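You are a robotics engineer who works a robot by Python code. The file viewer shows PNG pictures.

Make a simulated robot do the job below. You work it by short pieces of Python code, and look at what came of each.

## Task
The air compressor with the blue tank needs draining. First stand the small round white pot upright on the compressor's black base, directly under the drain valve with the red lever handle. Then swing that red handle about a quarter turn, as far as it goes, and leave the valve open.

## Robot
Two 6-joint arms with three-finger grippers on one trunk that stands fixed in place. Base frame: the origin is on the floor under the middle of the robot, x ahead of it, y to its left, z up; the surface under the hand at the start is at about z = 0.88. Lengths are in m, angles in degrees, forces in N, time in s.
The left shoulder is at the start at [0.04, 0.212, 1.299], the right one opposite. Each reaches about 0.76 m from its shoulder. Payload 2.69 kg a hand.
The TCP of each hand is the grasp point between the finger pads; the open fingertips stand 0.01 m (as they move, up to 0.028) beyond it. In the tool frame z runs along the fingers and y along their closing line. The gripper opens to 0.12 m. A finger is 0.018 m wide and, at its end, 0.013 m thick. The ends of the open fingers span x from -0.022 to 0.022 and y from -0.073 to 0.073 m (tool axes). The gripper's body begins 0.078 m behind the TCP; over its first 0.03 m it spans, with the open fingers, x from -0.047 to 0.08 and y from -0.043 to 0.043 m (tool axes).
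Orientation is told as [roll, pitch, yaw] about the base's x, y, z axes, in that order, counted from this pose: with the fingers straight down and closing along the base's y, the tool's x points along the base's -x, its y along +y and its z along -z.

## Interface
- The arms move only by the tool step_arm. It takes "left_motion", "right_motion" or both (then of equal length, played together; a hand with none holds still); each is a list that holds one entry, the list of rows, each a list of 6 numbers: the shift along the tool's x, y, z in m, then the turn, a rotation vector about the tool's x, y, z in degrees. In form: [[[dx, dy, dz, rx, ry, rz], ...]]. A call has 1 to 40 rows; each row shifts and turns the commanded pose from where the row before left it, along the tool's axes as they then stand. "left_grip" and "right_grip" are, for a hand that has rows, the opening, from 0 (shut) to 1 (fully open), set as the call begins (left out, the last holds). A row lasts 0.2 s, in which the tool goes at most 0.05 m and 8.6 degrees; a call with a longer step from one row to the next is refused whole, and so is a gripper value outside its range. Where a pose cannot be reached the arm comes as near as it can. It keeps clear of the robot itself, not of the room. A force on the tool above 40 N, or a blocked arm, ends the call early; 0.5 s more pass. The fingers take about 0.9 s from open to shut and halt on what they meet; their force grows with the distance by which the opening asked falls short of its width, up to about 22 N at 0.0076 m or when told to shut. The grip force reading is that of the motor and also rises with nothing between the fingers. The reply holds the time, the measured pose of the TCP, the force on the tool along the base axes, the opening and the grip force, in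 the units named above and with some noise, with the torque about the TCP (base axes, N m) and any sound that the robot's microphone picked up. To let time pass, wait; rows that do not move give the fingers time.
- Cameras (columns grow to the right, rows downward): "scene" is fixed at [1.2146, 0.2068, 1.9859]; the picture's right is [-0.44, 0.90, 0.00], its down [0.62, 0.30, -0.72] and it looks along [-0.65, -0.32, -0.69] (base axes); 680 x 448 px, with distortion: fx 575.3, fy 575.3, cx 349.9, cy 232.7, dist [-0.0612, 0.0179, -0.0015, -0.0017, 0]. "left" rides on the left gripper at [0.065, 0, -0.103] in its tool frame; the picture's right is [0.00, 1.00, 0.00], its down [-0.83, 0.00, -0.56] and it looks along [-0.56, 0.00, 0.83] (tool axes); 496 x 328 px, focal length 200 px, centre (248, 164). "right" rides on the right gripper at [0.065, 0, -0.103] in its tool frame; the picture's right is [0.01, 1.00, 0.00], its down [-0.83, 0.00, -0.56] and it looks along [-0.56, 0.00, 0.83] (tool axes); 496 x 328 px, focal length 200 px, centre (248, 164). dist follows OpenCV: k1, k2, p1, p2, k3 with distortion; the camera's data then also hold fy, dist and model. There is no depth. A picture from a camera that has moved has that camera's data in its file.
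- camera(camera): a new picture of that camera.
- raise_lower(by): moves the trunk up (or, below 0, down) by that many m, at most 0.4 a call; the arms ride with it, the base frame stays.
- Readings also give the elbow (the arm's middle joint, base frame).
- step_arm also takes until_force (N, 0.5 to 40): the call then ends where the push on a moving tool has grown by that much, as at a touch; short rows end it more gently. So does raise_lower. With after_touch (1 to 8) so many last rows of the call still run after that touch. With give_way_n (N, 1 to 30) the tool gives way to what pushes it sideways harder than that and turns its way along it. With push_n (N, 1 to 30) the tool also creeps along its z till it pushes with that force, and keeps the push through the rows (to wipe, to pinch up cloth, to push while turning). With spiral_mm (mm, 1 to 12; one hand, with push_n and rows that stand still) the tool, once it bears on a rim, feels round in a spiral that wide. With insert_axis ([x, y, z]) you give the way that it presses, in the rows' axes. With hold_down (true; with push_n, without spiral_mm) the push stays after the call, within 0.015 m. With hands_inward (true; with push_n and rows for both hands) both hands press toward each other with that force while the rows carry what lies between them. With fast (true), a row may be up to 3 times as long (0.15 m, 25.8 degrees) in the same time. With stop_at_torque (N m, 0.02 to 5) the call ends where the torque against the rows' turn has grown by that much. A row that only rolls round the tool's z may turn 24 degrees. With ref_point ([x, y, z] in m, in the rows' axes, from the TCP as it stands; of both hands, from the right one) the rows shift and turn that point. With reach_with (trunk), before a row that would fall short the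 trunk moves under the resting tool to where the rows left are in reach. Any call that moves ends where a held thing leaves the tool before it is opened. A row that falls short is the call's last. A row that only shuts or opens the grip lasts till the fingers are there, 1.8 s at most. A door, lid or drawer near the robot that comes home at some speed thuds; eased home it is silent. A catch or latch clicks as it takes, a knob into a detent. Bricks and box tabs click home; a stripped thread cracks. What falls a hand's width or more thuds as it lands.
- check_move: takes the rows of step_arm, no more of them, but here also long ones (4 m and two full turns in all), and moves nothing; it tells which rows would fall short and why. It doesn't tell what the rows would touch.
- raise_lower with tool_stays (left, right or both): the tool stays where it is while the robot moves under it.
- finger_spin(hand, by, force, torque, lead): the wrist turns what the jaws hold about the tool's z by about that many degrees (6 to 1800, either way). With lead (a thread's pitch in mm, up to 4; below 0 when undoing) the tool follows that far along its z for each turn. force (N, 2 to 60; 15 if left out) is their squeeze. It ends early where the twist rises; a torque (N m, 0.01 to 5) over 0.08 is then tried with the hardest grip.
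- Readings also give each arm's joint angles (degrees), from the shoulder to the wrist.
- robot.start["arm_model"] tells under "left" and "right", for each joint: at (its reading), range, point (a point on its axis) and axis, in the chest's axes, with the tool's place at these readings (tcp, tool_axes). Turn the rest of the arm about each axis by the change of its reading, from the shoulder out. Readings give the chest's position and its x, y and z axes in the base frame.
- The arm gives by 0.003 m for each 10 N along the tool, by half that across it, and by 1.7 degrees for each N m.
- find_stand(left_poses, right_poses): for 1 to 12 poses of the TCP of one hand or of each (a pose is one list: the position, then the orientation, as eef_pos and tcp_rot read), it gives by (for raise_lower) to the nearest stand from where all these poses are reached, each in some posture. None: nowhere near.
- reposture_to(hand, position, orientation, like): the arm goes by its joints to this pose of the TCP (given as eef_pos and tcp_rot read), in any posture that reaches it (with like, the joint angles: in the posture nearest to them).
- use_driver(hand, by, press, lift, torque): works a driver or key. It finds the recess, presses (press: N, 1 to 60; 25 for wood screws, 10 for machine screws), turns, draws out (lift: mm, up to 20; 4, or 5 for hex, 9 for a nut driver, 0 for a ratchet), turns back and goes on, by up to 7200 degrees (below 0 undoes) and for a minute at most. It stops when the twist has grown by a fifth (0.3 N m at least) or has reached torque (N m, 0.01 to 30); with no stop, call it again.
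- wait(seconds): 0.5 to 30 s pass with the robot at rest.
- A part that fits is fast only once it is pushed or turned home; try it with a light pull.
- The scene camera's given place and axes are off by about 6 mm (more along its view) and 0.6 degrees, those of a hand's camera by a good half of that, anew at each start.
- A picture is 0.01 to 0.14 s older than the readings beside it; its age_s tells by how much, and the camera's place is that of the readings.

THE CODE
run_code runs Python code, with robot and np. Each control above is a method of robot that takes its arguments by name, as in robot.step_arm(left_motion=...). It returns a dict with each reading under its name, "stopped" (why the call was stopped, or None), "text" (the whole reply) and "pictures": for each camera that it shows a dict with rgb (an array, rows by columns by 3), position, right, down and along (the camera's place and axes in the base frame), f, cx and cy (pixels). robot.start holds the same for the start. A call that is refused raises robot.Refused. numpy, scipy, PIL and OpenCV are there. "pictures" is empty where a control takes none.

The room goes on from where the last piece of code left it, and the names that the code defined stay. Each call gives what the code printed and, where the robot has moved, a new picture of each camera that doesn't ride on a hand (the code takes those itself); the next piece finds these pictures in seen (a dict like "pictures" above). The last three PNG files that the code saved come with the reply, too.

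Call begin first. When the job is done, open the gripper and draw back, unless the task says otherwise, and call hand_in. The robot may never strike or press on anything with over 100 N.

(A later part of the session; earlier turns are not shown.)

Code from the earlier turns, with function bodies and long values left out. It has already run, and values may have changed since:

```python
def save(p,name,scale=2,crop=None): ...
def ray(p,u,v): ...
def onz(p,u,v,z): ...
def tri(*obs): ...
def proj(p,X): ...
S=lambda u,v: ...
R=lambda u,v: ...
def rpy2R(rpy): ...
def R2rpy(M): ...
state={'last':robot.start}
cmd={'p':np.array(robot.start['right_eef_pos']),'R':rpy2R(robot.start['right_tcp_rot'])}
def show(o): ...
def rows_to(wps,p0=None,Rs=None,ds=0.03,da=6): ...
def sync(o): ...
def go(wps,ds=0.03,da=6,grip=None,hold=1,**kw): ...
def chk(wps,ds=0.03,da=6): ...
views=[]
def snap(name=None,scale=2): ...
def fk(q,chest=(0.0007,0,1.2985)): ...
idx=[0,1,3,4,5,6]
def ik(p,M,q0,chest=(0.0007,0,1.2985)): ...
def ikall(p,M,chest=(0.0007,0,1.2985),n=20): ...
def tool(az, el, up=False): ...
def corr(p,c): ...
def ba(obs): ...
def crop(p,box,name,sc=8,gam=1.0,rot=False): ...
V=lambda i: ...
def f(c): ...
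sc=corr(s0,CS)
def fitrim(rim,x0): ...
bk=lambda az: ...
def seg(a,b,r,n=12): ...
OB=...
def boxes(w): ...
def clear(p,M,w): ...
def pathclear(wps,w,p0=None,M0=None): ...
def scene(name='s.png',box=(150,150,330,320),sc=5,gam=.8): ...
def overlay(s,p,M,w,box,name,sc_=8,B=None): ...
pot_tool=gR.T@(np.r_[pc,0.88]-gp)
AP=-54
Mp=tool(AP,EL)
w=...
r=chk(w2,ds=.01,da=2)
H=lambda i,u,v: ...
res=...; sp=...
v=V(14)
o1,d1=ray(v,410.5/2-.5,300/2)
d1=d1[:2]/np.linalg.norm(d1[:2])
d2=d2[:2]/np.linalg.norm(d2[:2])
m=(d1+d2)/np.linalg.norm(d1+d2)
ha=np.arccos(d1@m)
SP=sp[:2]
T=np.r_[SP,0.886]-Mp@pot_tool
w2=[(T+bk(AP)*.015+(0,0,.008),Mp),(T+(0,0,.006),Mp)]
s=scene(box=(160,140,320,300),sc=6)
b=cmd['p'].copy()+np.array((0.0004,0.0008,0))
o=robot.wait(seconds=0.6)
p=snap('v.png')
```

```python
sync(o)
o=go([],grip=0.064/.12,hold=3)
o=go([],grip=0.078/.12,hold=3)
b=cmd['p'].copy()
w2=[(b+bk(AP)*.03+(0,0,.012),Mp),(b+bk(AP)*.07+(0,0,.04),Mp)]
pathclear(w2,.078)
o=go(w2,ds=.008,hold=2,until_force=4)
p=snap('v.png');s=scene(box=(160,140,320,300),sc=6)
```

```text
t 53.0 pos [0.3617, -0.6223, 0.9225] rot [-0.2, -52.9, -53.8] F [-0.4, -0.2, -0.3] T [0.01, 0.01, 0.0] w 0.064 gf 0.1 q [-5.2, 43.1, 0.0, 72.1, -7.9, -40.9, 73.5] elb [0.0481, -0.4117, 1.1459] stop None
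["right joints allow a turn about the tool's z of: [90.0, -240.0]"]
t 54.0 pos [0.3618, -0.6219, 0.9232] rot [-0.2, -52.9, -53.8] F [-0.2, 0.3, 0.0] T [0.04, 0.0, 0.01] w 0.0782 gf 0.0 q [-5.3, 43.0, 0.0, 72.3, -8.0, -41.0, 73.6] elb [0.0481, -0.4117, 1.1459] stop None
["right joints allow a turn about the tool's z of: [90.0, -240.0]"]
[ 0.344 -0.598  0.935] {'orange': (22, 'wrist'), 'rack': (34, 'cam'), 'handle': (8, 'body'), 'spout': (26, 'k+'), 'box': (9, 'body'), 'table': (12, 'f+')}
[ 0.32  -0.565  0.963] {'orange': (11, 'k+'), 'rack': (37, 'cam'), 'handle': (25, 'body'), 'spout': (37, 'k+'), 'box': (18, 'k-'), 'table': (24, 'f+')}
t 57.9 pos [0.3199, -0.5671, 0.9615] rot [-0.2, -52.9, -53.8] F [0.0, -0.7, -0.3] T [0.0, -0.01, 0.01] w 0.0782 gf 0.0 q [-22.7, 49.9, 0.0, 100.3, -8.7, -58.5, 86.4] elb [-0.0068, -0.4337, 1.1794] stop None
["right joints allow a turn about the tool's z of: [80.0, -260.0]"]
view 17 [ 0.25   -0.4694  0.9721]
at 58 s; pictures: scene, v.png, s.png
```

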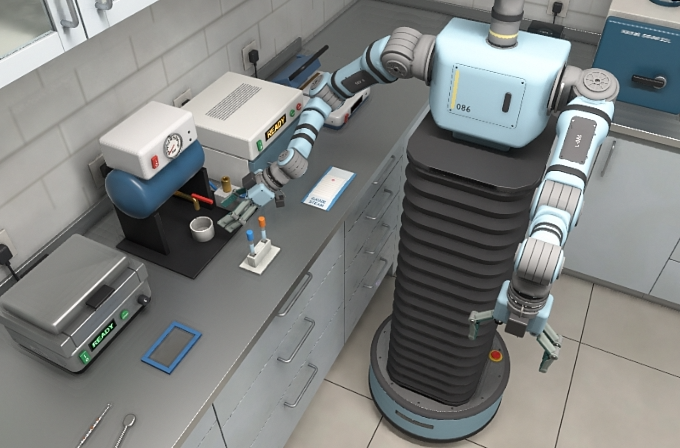

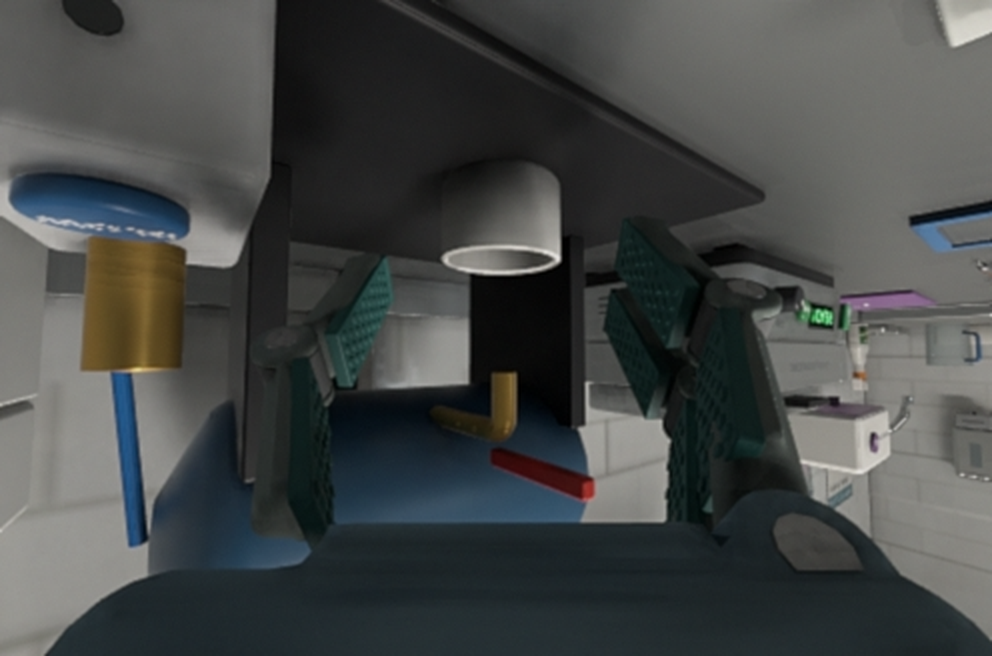

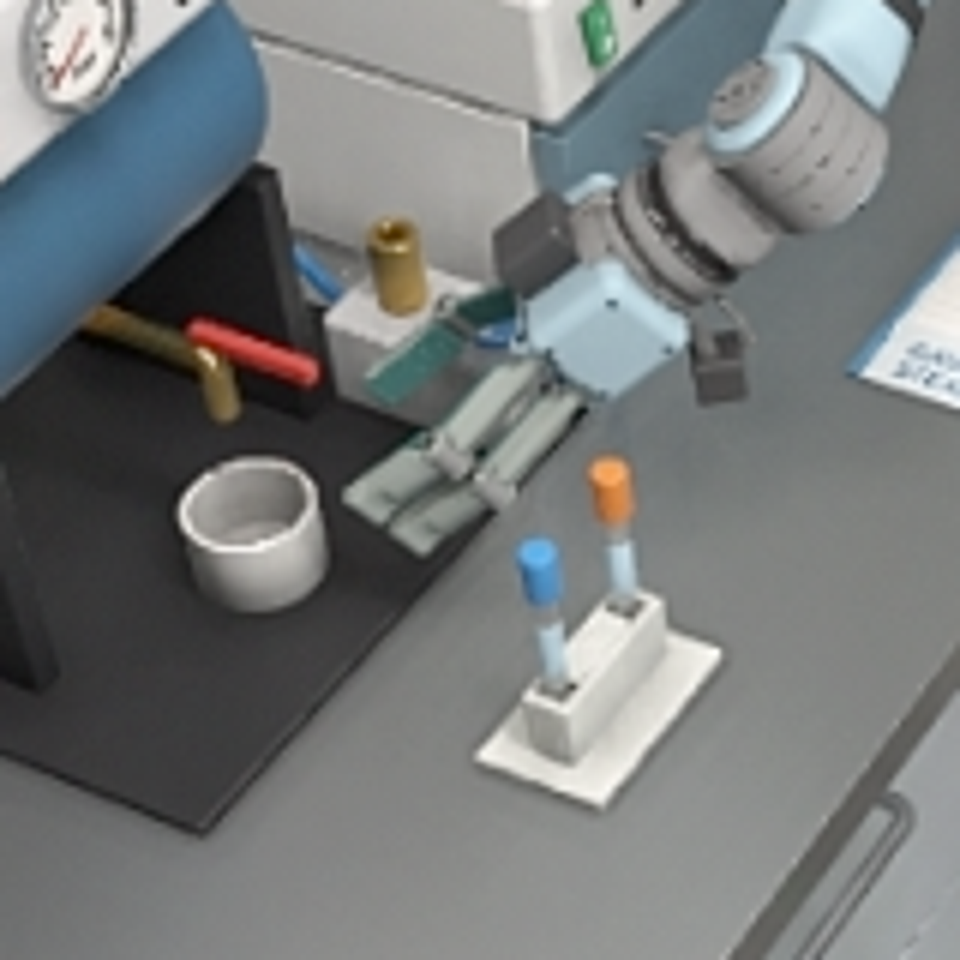

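```python
rimN=[(V(17),[(u/2-.5,v/2-.5) for u,v in [(444,259),(558,259),(501,246),(501,273)]]),
(s,[(160+u/6-.5,140+v/6-.5) for u,v in [(184,512),(260,461),(316,497),(235,548),(205,478),(295,530)]])]
pn=fitrim(rimN,[.369,-.63,.927,.0285])
print('tip',tri(H(17,588,489),H(8,397,429),H(11,378,461),H(10,381,508),H(6,428,344),H(2,341,262),H(1,301,88),H(7,403,254)))
print('root',tri(H(17,494,455),H(8,431,417),H(11,422,440),H(10,423,480),H(6,446,396),H(2,262,262),H(1,198,87),H(7,381,317)))
print('tank/gauge', tri(H(12,511,464),H(13,577,491),H(0,94,334)))
crop(views[17],(205,175,310,260),'a.png',9,.7)
ch=np.array(state['last']['chest position']);qn=state['last']['right_joint angles']
for az,el in ((-90,55),(-80,50),(-75,55)):
  for p in [(0.40,-0.555,1.025),(0.34,-0.555,1.025),(0.32,-0.60,1.025),(0.415,-0.60,1.025),(0.37,-0.54,1.08)]:
    q,e=ik(np.array(p),tool(az,el),[10,30,0,80,-15,-80,80],ch);print(az,el,p,q[idx].round(),round(e,3))
```

```text
[ 0.3682 -0.6314  0.9263  0.0292] [-0.4 -0.4  1.2  0.8  0.2 -0.7  0.2 -0.5 -0.  -0.3]
tip (array([ 0.369 , -0.5752,  1.026 ]), [0.0018, 0.0003, 0.0014, 0.0012, 0.0014, 0.0009, 0.0001, 0.001])
root (array([ 0.3688, -0.6385,  1.0271]), [0.0024, 0.0005, 0.0019, 0.0022, 0.0015, 0.0002, 0.001, 0.0013])
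tank/gauge (array([ 0.4375, -0.6602,  1.1721]), [0.0003, 0.0005, 0.0004])
-90 55 (0.4, -0.555, 1.025) [ 25.  36.  78.  -2. -99.  75.] 0.0
-90 55 (0.34, -0.555, 1.025) [  10.   46.   95.   11. -103.   85.] 0.0
-90 55 (0.32, -0.6, 1.025) [  4.  56.  91.  20. -94.  88.] 0.0
-90 55 (0.415, -0.6, 1.025) [ 33.  38.  63.  -2. -89.  71.] 0.0
-90 55 (0.37, -0.54, 1.08) [  21.   43.   96.    6. -113.   78.] 0.0
-80 50 (0.4, -0.555, 1.025) [ 18.  37.  86.  -2. -94.  71.] 0.0
-80 50 (0.34, -0.555, 1.025) [  2.  48. 101.   9. -97.  83.] 0.0
-80 50 (0.32, -0.6, 1.025) [ -5.  59.  98.  19. -87.  88.] 0.0
-80 50 (0.415, -0.6, 1.025) [ 24.  40.  73.  -1. -85.  67.] 0.0
-80 50 (0.37, -0.54, 1.08) [  14.   45.  103.    6. -108.   75.] 0.0
-75 55 (0.4, -0.555, 1.025) [ 17.  42.  87.   8. -93.  68.] 0.0
-75 55 (0.34, -0.555, 1.025) [ -0.  54. 102.  20. -92.  82.] 0.0
-75 55 (0.32, -0.6, 1.025) [ -9.  66.  97.  30. -80.  86.] 0.0
-75 55 (0.415, -0.6, 1.025) [ 24.  43.  73.   9. -85.  62.] 0.0
-75 55 (0.37, -0.54, 1.08) [  13.   51.  103.   18. -105.   75.] 0.0
at 58 s; pictures: a.png
```

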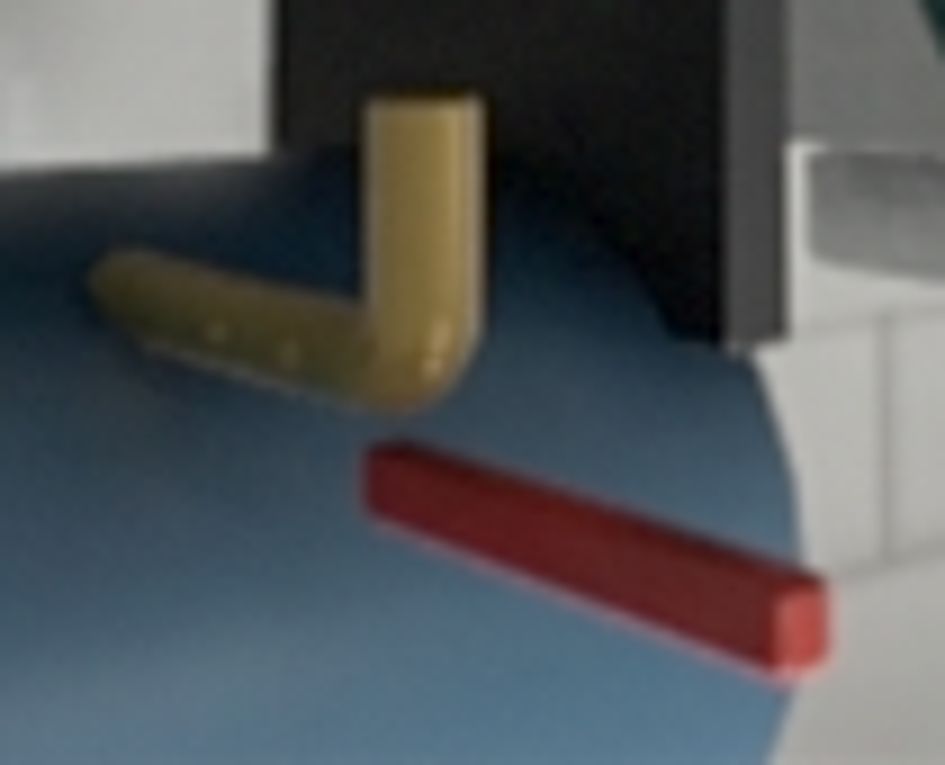

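```python
PV=np.array((0.3688,-0.631,1.0265))
Mh=tool(-90,55)
o=go([(cmd['p']+bk(AP)*.02+(0,0,.02),Mp)],ds=.008,grip=0,hold=3)
w=[((0.315,-0.54,1.03),tool(-62,40)),((0.34,-0.53,1.06),tool(-75,48)),((0.40,-0.535,1.05),Mh),((0.398,-0.556,1.025),Mh)]
pathclear(w,0);r=chk(w,ds=.012,da=3)
if 'every row' in r['text']:
    o=go(w,ds=.012,da=3,hold=3)
    p=snap('v.png');s=scene(box=(160,120,320,280),sc=6)
```

```text
t 59.4 pos [0.3091, -0.5501, 0.9822] rot [-0.2, -52.8, -53.8] F [0.5, 0.7, 0.5] T [0.01, -0.02, 0.03] w 0.0001 gf 18.1 q [-27.8, 54.0, 0.0, 109.0, -7.9, -64.7, 91.0] elb [-0.0154, -0.4484, 1.1961] stop None
["right joints allow a turn about the tool's z of: [80.0, -260.0]"]
[ 0.315 -0.54   1.03 ] {'orange': (33, 'k+'), 'handle': (20, 'f+')}
[ 0.34 -0.53  1.06] {'handle': (19, 'f+')}
[ 0.4   -0.535  1.05 ] {'handle': (14, 'f-')}
[ 0.398 -0.556  1.025] {'blue': (37, 'cam'), 'handle': (10, 'f-')}
every row is in reach
t 64.1 pos [0.4, -0.558, 1.0248] rot [0.3, -35.0, -90.3] F [-0.2, 0.3, -0.7] T [0.0, 0.04, -0.01] w 0.0001 gf 17.7 q [25.4, 36.4, 0.0, 78.2, -1.3, -98.7, 75.2] elb [0.1657, -0.3849, 1.1648] stop None
["right joints allow a turn about the tool's z of: [90.0, -240.0]"]
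view 18 [ 0.3999 -0.4455  1.0725]
at 64 s; pictures: scene, v.png, s.png
```

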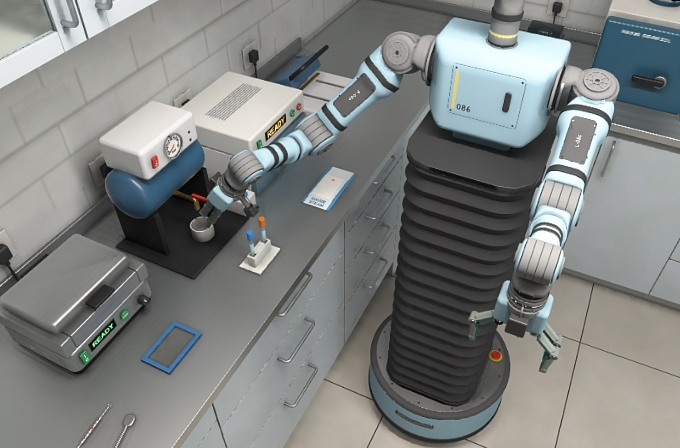

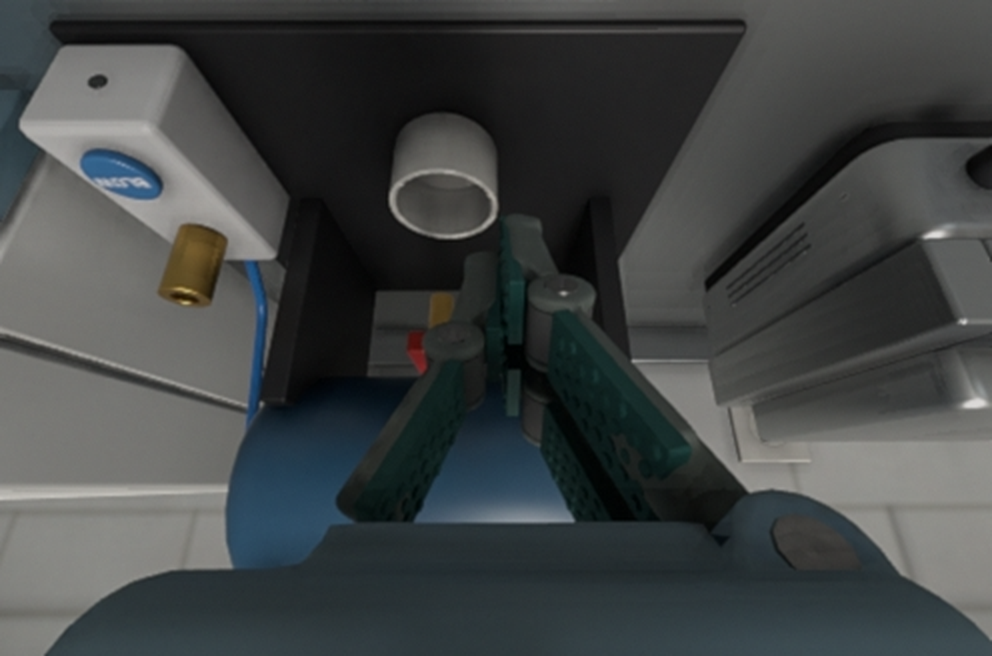

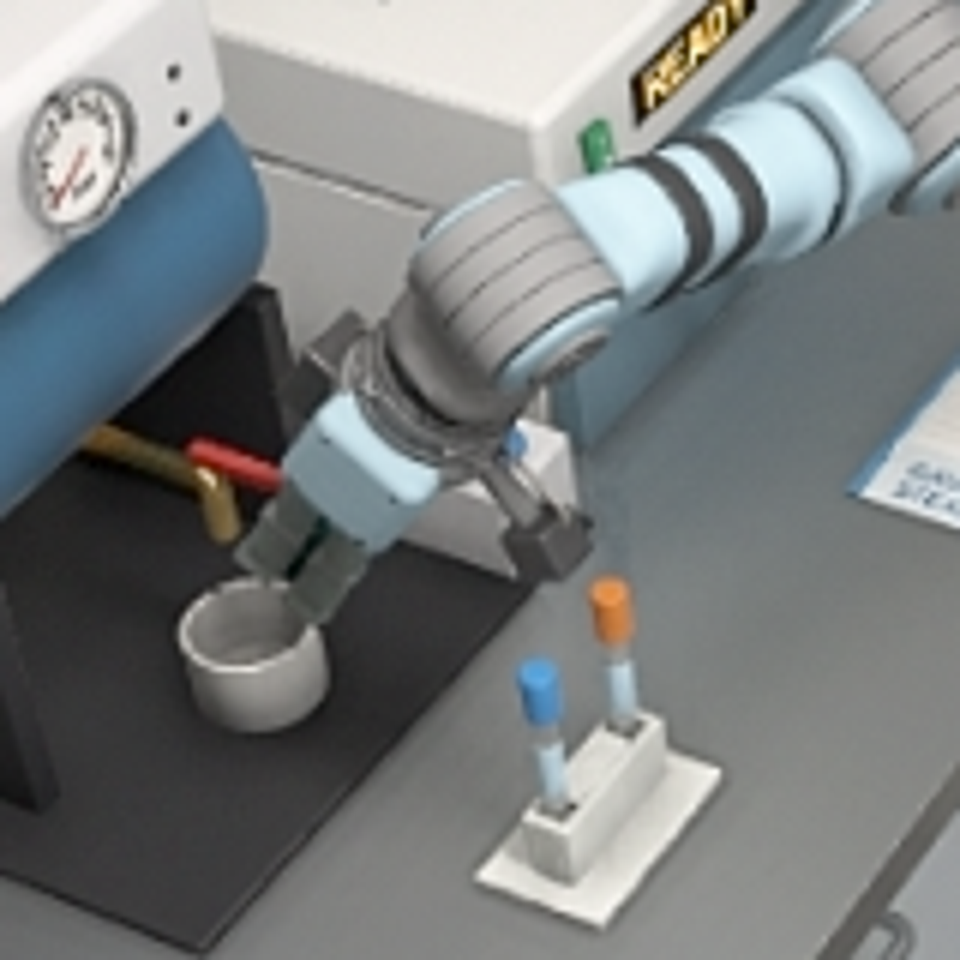

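```python
o=go([((0.385,-0.557,1.025),Mh),((0.358,-0.558,1.025),Mh)],ds=.003,hold=0,until_force=5)
o=robot.wait(seconds=0.5);show(o);state['last']=o
p=snap('v.png');s=scene(box=(160,150,280,260),sc=8)
```

```text
t 67.5 pos [0.3589, -0.5599, 1.0251] rot [0.4, -35.0, -90.3] F [0.5, 0.3, -0.6] T [0.01, -0.05, 0.0] w 0.0001 gf 18.3 q [15.0, 43.2, 0.0, 89.5, 7.2, -101.6, 81.3] elb [0.1211, -0.4118, 1.1652] stop None
["right joints allow a turn about the tool's z of: [90.0, -250.0]"]
t 68.0 pos [0.3589, -0.5598, 1.025] rot [0.3, -35.0, -90.3] F [0.6, 0.0, -0.6] T [-0.03, 0.01, -0.02] w 0.0001 gf 17.7 q [15.1, 43.1, 0.0, 89.4, 7.2, -101.7, 81.3] elb [0.1211, -0.4124, 1.1657] stop None
view 19 [ 0.3591 -0.4478  1.0729]
at 68 s; pictures: scene, v.png, s.png
```

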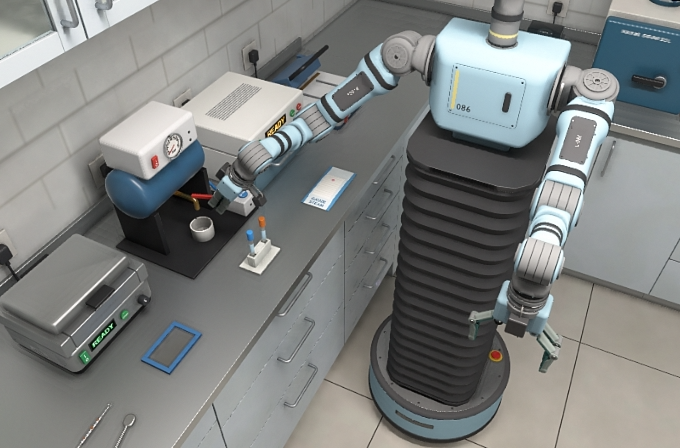

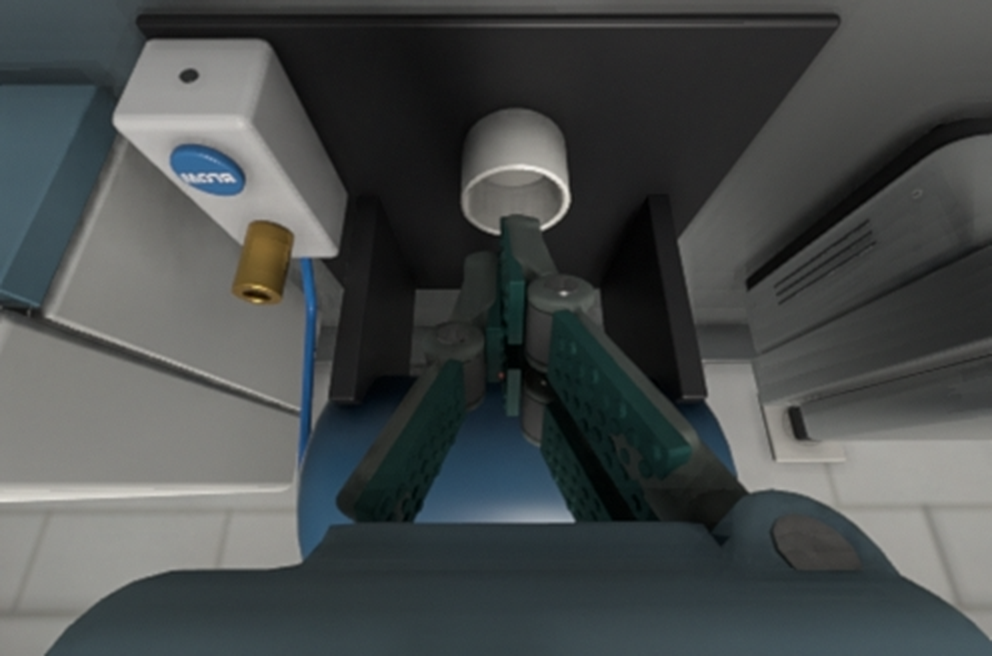

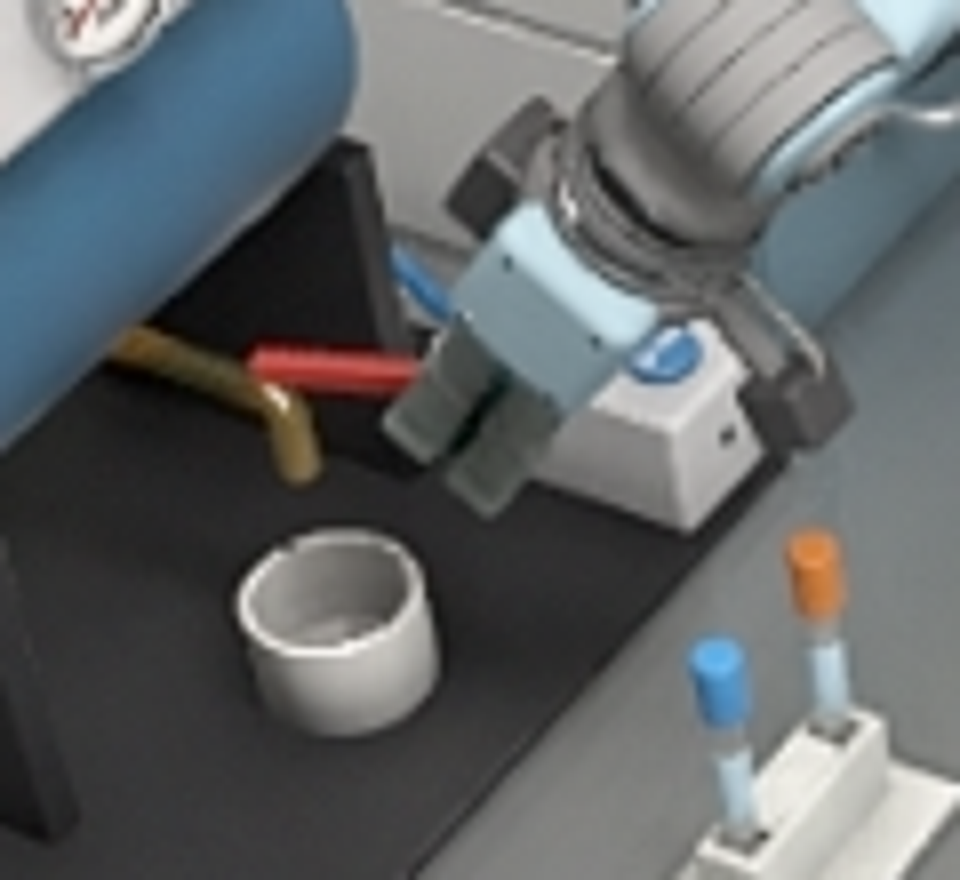

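```python
def arc(th,r=.043):
    t=np.radians(th);return np.array((PV[0]-r*np.sin(t)+.004*np.cos(t)-0.001,PV[1]+r*np.cos(t)+.004*np.sin(t)+.027+0.002,1.025))
w=[(arc(t),Mh) for t in range(25,71,5)]
r=chk(w+[(arc(t),Mh) for t in range(75,111,5)],ds=.005)
o=go(w,ds=.005,hold=0,until_force=5)
o=robot.wait(seconds=0.5);show(o);state['last']=o
p=snap('v.png');s=scene(box=(160,150,280,260),sc=8)
```

```text
every row is in reach
t 70.7 pos [0.3302, -0.5853, 1.0244] rot [0.3, -35.0, -90.3] F [0.2, 0.3, -0.7] T [0.0, -0.01, 0.01] w 0.0001 gf 17.8 q [7.0, 52.1, 0.0, 92.0, 17.0, -97.6, 86.7] elb [0.0918, -0.4443, 1.1877] stop None
["right joints allow a turn about the tool's z of: [80.0, -250.0]"]
t 71.3 pos [0.3299, -0.5852, 1.0242] rot [0.3, -35.0, -90.3] F [0.4, 0.4, -0.3] T [0.0, 0.02, 0.02] w 0.0001 gf 17.9 q [7.0, 52.0, 0.0, 92.0, 16.9, -97.6, 86.7] elb [0.0887, -0.4413, 1.1868] stop None
view 20 [ 0.3295 -0.4731  1.0732]
at 72 s; pictures: scene, v.png, s.png
```

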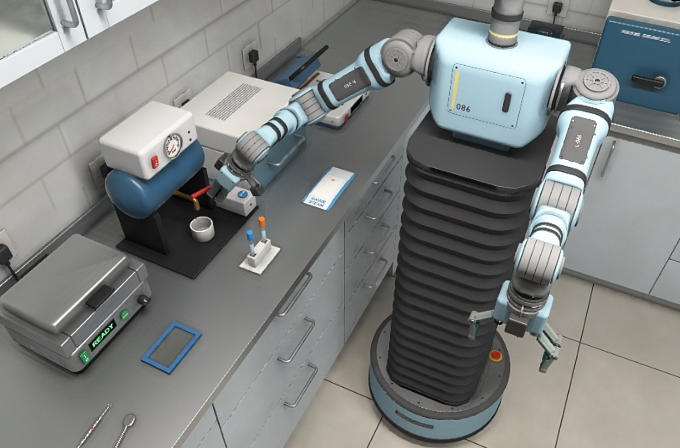

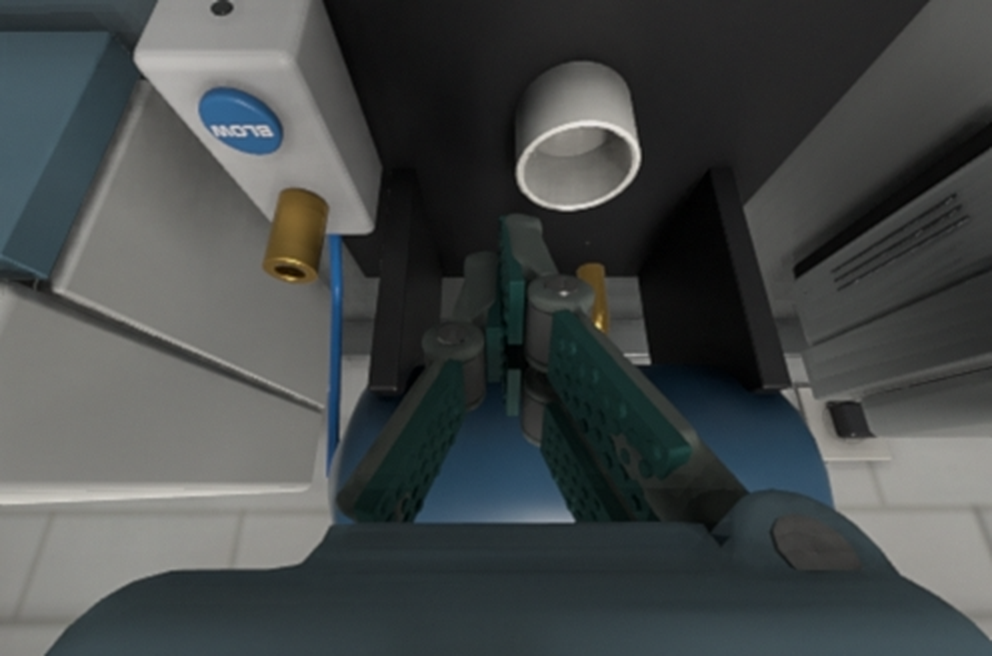

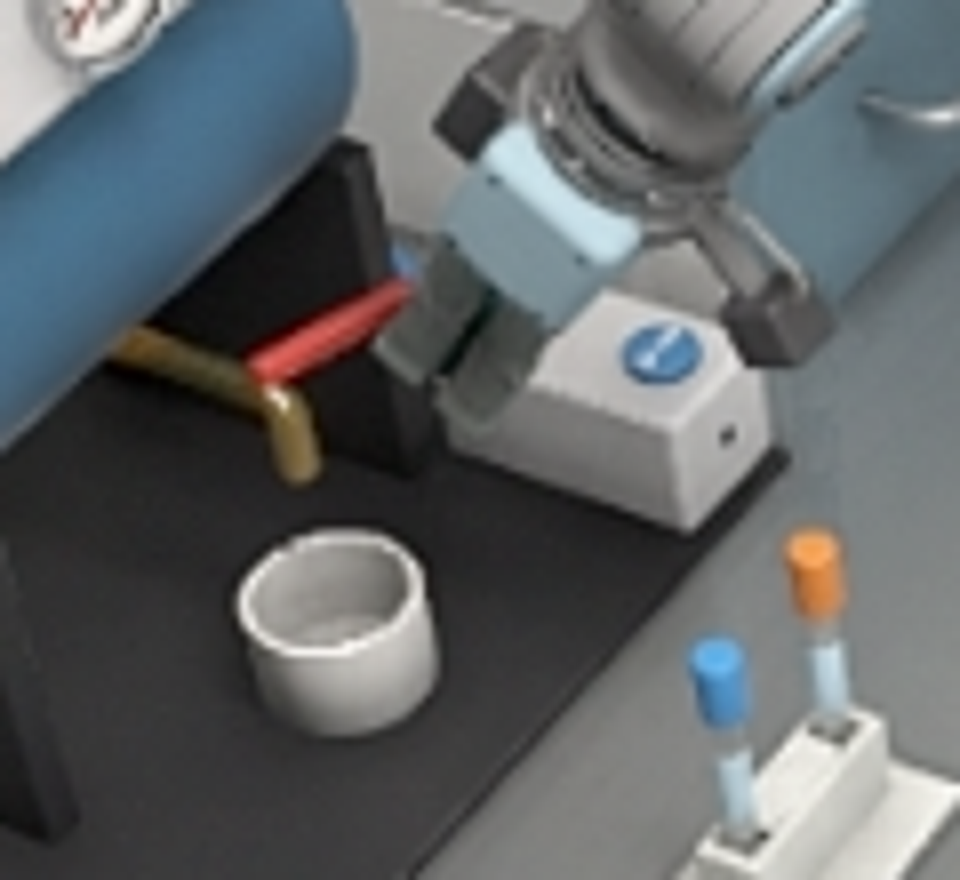

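```python
def hang(s,a,b,x0=160,y0=150,k=8):
    A=onz(s,x0+a[0]/k-.5,y0+a[1]/k-.5,1.0265);B=onz(s,x0+b[0]/k-.5,y0+b[1]/k-.5,1.0265);d=B-A
    print(A,B,'len',np.linalg.norm(d).round(4),'angle',np.degrees(np.arctan2(-d[0],d[1])).round(1))
hang(s,(254,371),(407,291))
o=go([((0.324,-0.596,1.025),Mh),((0.321,-0.606,1.025),Mh),((0.321,-0.620,1.025),Mh)],ds=.002,hold=0,until_force=4)
o=robot.wait(seconds=0.5);show(o);state['last']=o
p=snap('v.png');s=scene(box=(160,150,280,260),sc=8)
```

```text
[ 0.3739 -0.6368  1.0265] [ 0.3193 -0.6157  1.0265] len 0.0585 angle 68.8
t 76.1 pos [0.3261, -0.5919, 1.0253] rot [0.3, -35.0, -90.3] F [0.0, 0.5, -0.9] T [0.03, 0.02, 0.03] w 0.0001 gf 17.9 q [6.1, 53.5, 0.0, 91.3, 18.4, -96.1, 87.1] elb [0.0855, -0.4454, 1.1909] stop stopped in row 6 (right hand): the force on the tool changed by as much as was asked; the commanded pose now lies on the row's line, as far along as the tool got
["right joints allow a turn about the tool's z of: [80.0, -260.0]", "stopped in row 6 (right hand): the force on the tool changed by as much as was asked; the commanded pose now lies on the row's line, as far along as the tool got"]
t 76.7 pos [0.3259, -0.5919, 1.0254] rot [0.2, -34.9, -90.1] F [0.3, 1.8, -3.0] T [0.08, 0.02, 0.02] w 0.0001 gf 17.4 q [5.9, 53.7, 0.0, 91.4, 18.7, -96.0, 87.2] elb [0.085, -0.4472, 1.1951] stop None
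view 21 [ 0.3258 -0.4805  1.0734]
at 77 s; pictures: scene, v.png, s.png
```

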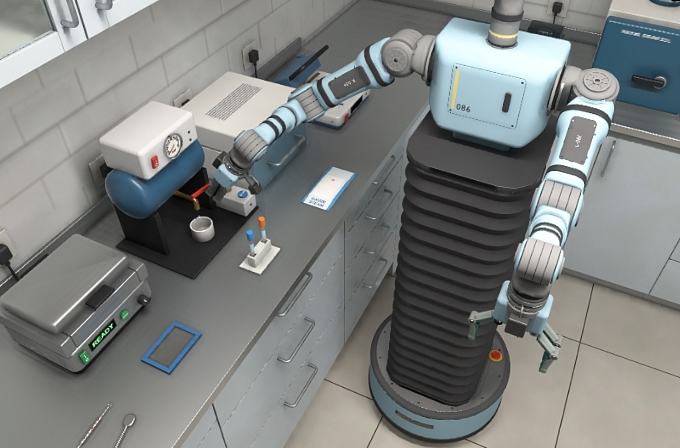

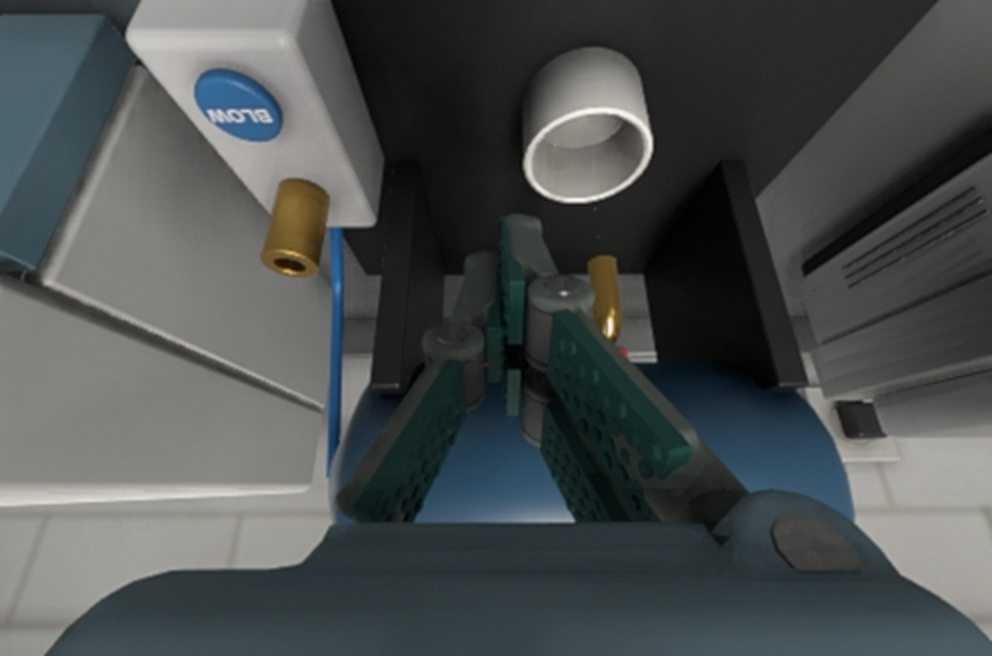

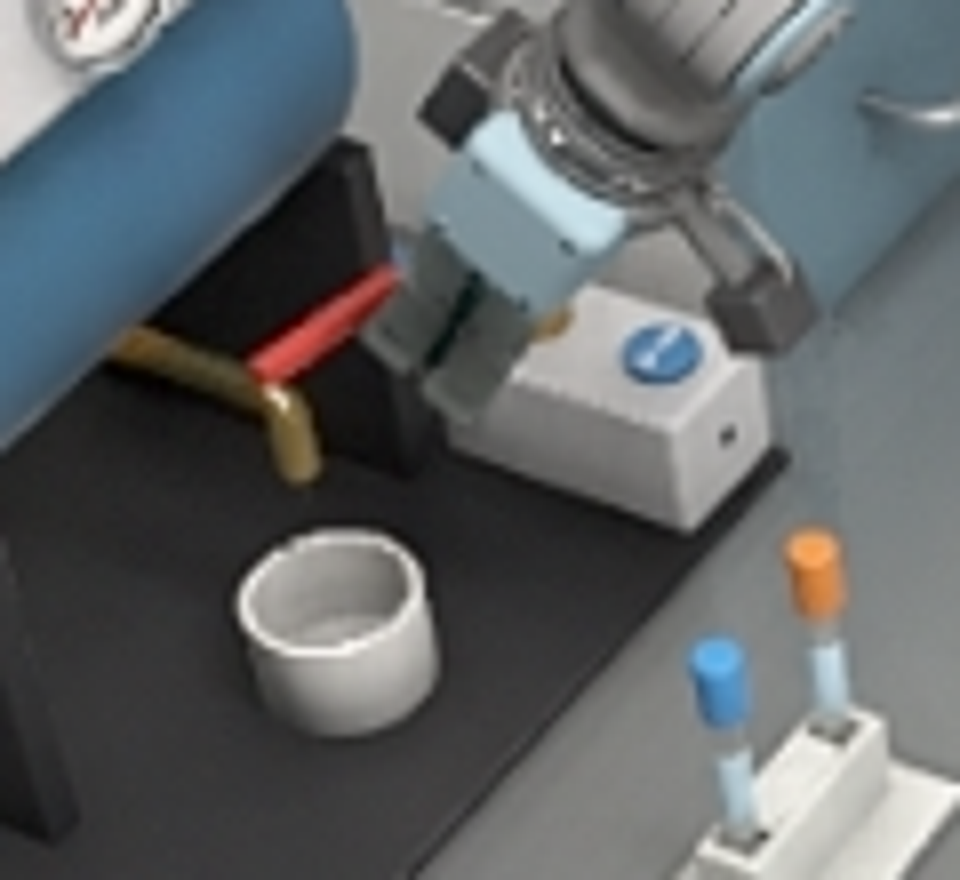

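```python
hang(s,(254,374),(394,276))
sync(o)
o=go([((0.326,-0.575,1.025),Mh),((0.33,-0.54,1.05),Mh),((0.385,-0.53,1.075),Mh)],ds=.008,hold=3)
p=snap('v.png');s=scene(box=(160,150,280,260),sc=8)
def redmask(p):
    a=p['rgb'].astype(float);return (a[...,0]>1.7*a[...,1])&(a[...,0]>1.7*a[...,2])&(a[...,0]>70)&(a[...,1]<1.35*a[...,2]+5)
def hangle(p,box):
    m=redmask(p);v,u=np.nonzero(m);k=(u>=box[0])&(u<box[2])&(v>=box[1])&(v<box[3])
    P=np.array([onz(p,a,b,1.0265)[:2] for a,b in zip(u[k],v[k])]);c=P.mean(0);d=np.linalg.svd(P-c)[2][0]
    if d@(c-(0.3688,-0.636))<0:d=-d
    t=(P-c)@d;print('n',len(P),'ends',c+d*t.min(),c+d*t.max(),'angle',np.degrees(np.arctan2(-d[0],d[1])).round(1))
hangle(sc,(185,180,216,208));hangle(s,(185,178,216,208))
```

```text
[ 0.3752 -0.6359  1.0265] [ 0.3148 -0.6241  1.0265] len 0.0615 angle 78.9
t 83.9 pos [0.3854, -0.5297, 1.0747] rot [0.1, -34.9, -90.3] F [0.2, 0.0, 0.7] T [-0.02, -0.02, -0.01] w 0.0001 gf 17.8 q [25.0, 38.1, 0.0, 92.6, 0.4, -112.8, 75.2] elb [0.1614, -0.3938, 1.1653] stop None
["right joints allow a turn about the tool's z of: [90.0, -240.0]"]
view 22 [ 0.386  -0.4179  1.1224]
n 96 ends [ 0.3659 -0.6422] [ 0.3715 -0.5719] angle -4.6
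n 100 ends [ 0.3739 -0.6326] [ 0.313  -0.6232] angle 81.2
at 85 s; pictures: scene, v.png, s.png
```

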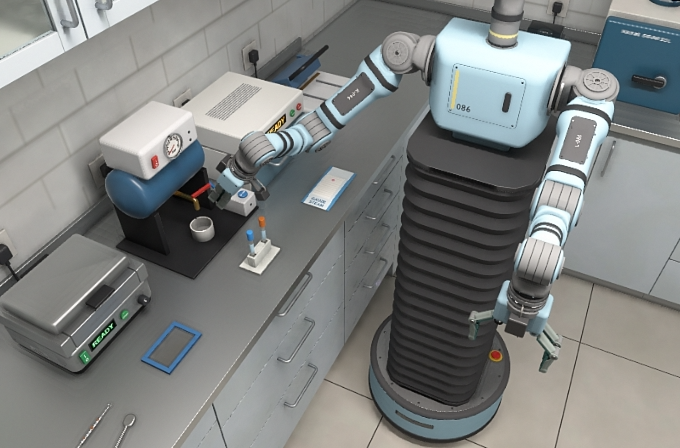

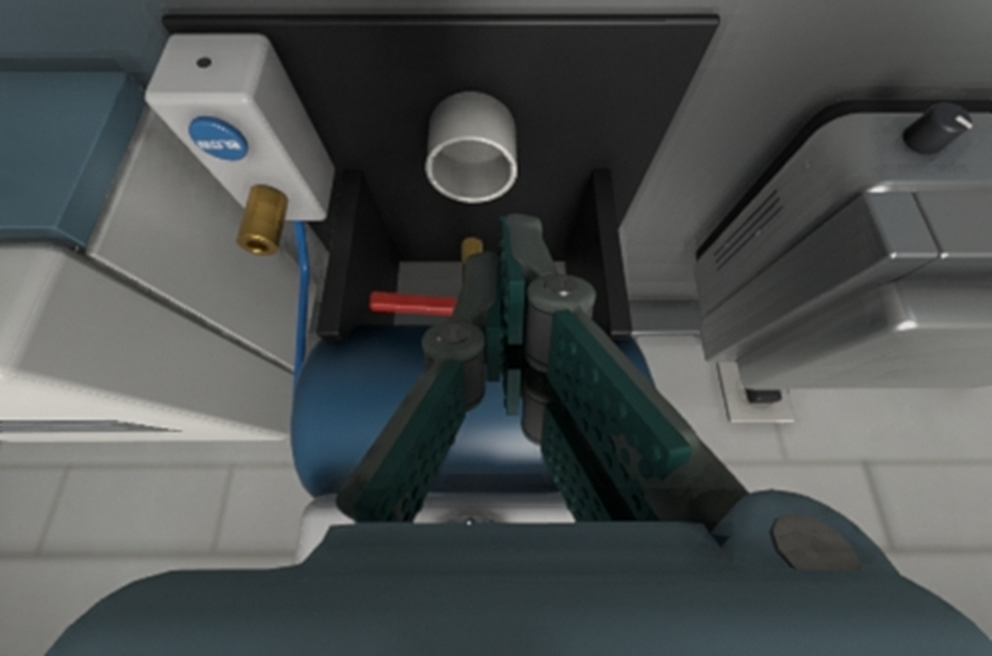

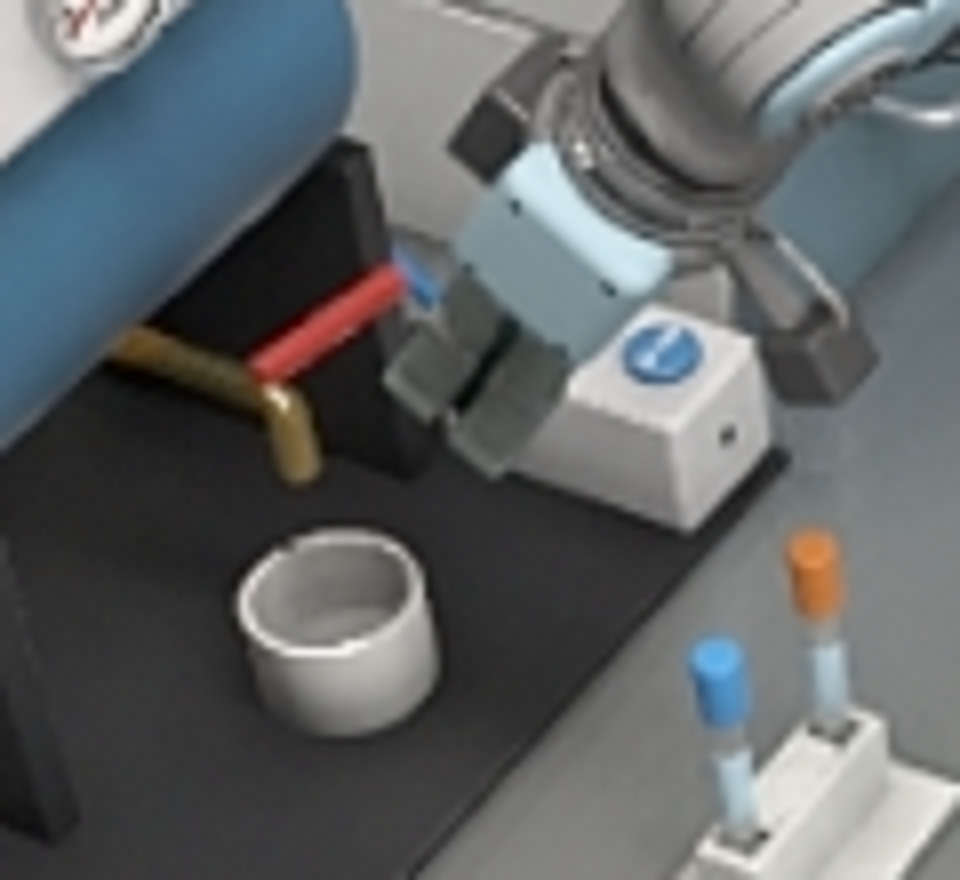

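```python
hangle(V(22),(180,140,228,165))
OB['handle']=seg((.372,-.635,1.0265),(.312,-.624,1.0265),.006)
OB['tank']=seg((.26,-.66,1.17),(.47,-.66,1.17),.002)+seg((.26,-.66,1.22),(.47,-.66,1.22),.002)+seg((.27,-.73,1.085),(.47,-.73,1.085),.065,25)
Mv=tool(-90,74)
w=[((0.335,-0.56,1.05),tool(-90,60)),((0.319,-0.58,1.035),Mv)]
pathclear(w+[((0.319,-0.612,1.035),Mv)],0);r=chk(w+[((0.319,-0.612,1.035),Mv)],ds=.01,da=2)
if 'every row' in r['text']:
    o=go(w,ds=.01,da=2,hold=3)
    p=snap('v.png');s=scene(box=(160,150,280,260),sc=8)
```

```text
n 406 ends [ 0.3602 -0.6297] [ 0.313  -0.6214] angle 80.0
[ 0.335 -0.56   1.05 ] {'handle': (30, 'f+')}
[ 0.319 -0.58   1.035] {'handle': (12, 'f+'), 'spout': (33, 'f+')}
[ 0.319 -0.612  1.035] {'handle': (-6, 'f+'), 'spout': (28, 'f+'), 'tank': (34, 'body')}
every row is in reach
t 91.1 pos [0.3212, -0.581, 1.035] rot [0.1, -16.1, -90.0] F [0.0, -0.2, 0.4] T [-0.01, -0.01, -0.01] w 0.0001 gf 18.0 q [7.0, 64.0, 0.0, 84.9, 47.4, -93.2, 84.3] elb [0.0849, -0.4744, 1.2404] stop None
["right joints allow a turn about the tool's z of: [80.0, -250.0]"]
view 23 [ 0.3196 -0.4902  1.117 ]
at 92 s; pictures: scene, v.png, s.png
```

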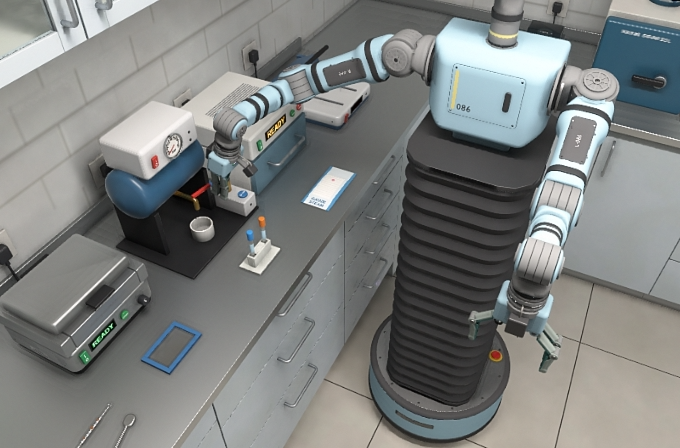

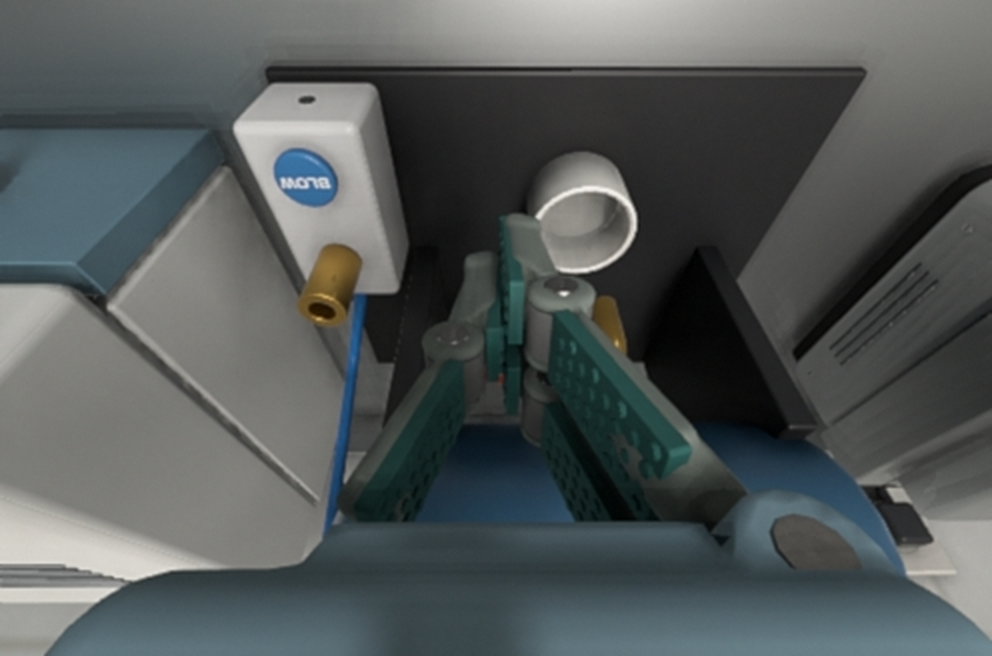

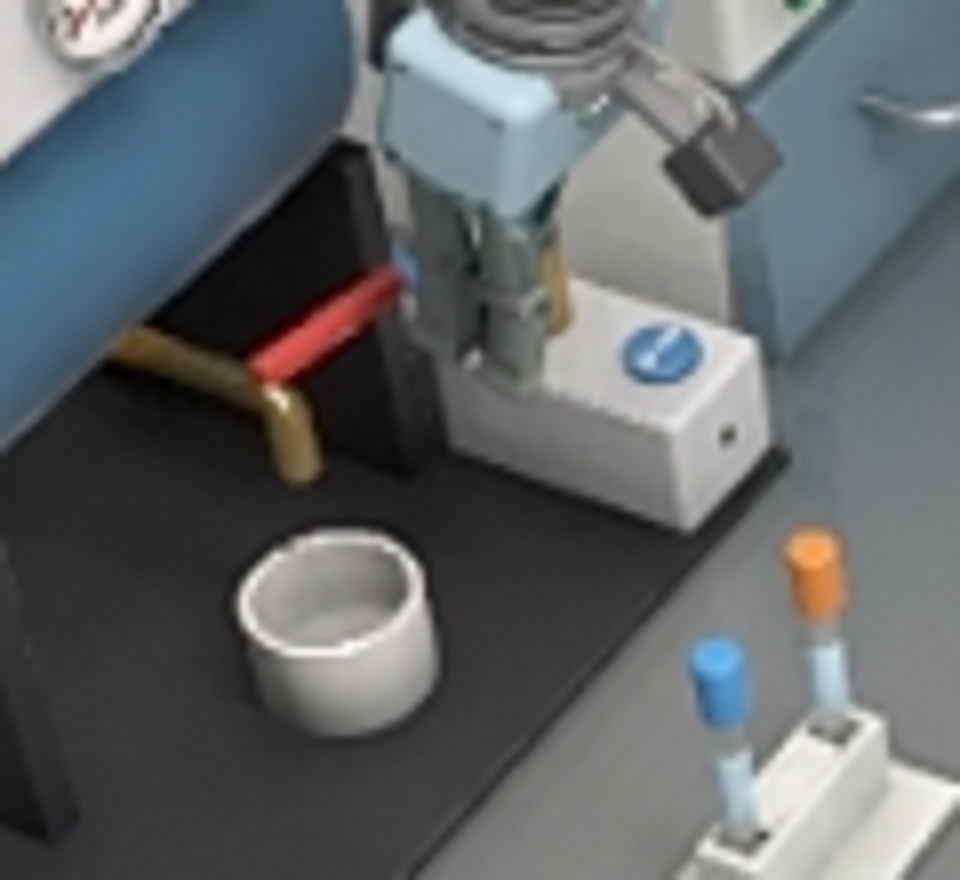

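```python
o=go([((0.319,-0.590,1.035),Mv),((0.319,-0.611,1.035),Mv)],ds=.0015,hold=0,until_force=6)
o=robot.wait(seconds=0.5);show(o);state['last']=o
p=snap('v.png');s=scene(box=(160,150,280,260),sc=8);hangle(s,(185,178,216,208))
```

```text
t 97.6 pos [0.3205, -0.5934, 1.0362] rot [0.1, -15.8, -90.0] F [0.3, 0.7, -0.7] T [-0.02, -0.01, 0.04] w 0.0001 gf 18.0 q [8.6, 63.8, 0.0, 81.1, 47.2, -92.2, 81.0] elb [0.0854, -0.4749, 1.2398] stop stopped in row 13 (right hand): the force on the tool changed by as much as was asked; the commanded pose now lies on the row's line, as far along as the tool got
["right joints allow a turn about the tool's z of: [90.0, -250.0]", "stopped in row 13 (right hand): the force on the tool changed by as much as was asked; the commanded pose now lies on the row's line, as far along as the tool got"]
t 98.2 pos [0.3205, -0.5935, 1.0362] rot [0.1, -15.8, -90.0] F [0.5, 1.8, -0.6] T [0.04, 0.0, 0.01] w 0.0001 gf 18.1 q [8.5, 63.9, 0.0, 81.1, 47.2, -92.2, 81.1] elb [0.0854, -0.4749, 1.2398] stop None
view 24 [ 0.3201 -0.5024  1.1168]
n 82 ends [ 0.3738 -0.6328] [ 0.3172 -0.6253] angle 82.4
at 99 s; pictures: scene, v.png, s.png
```

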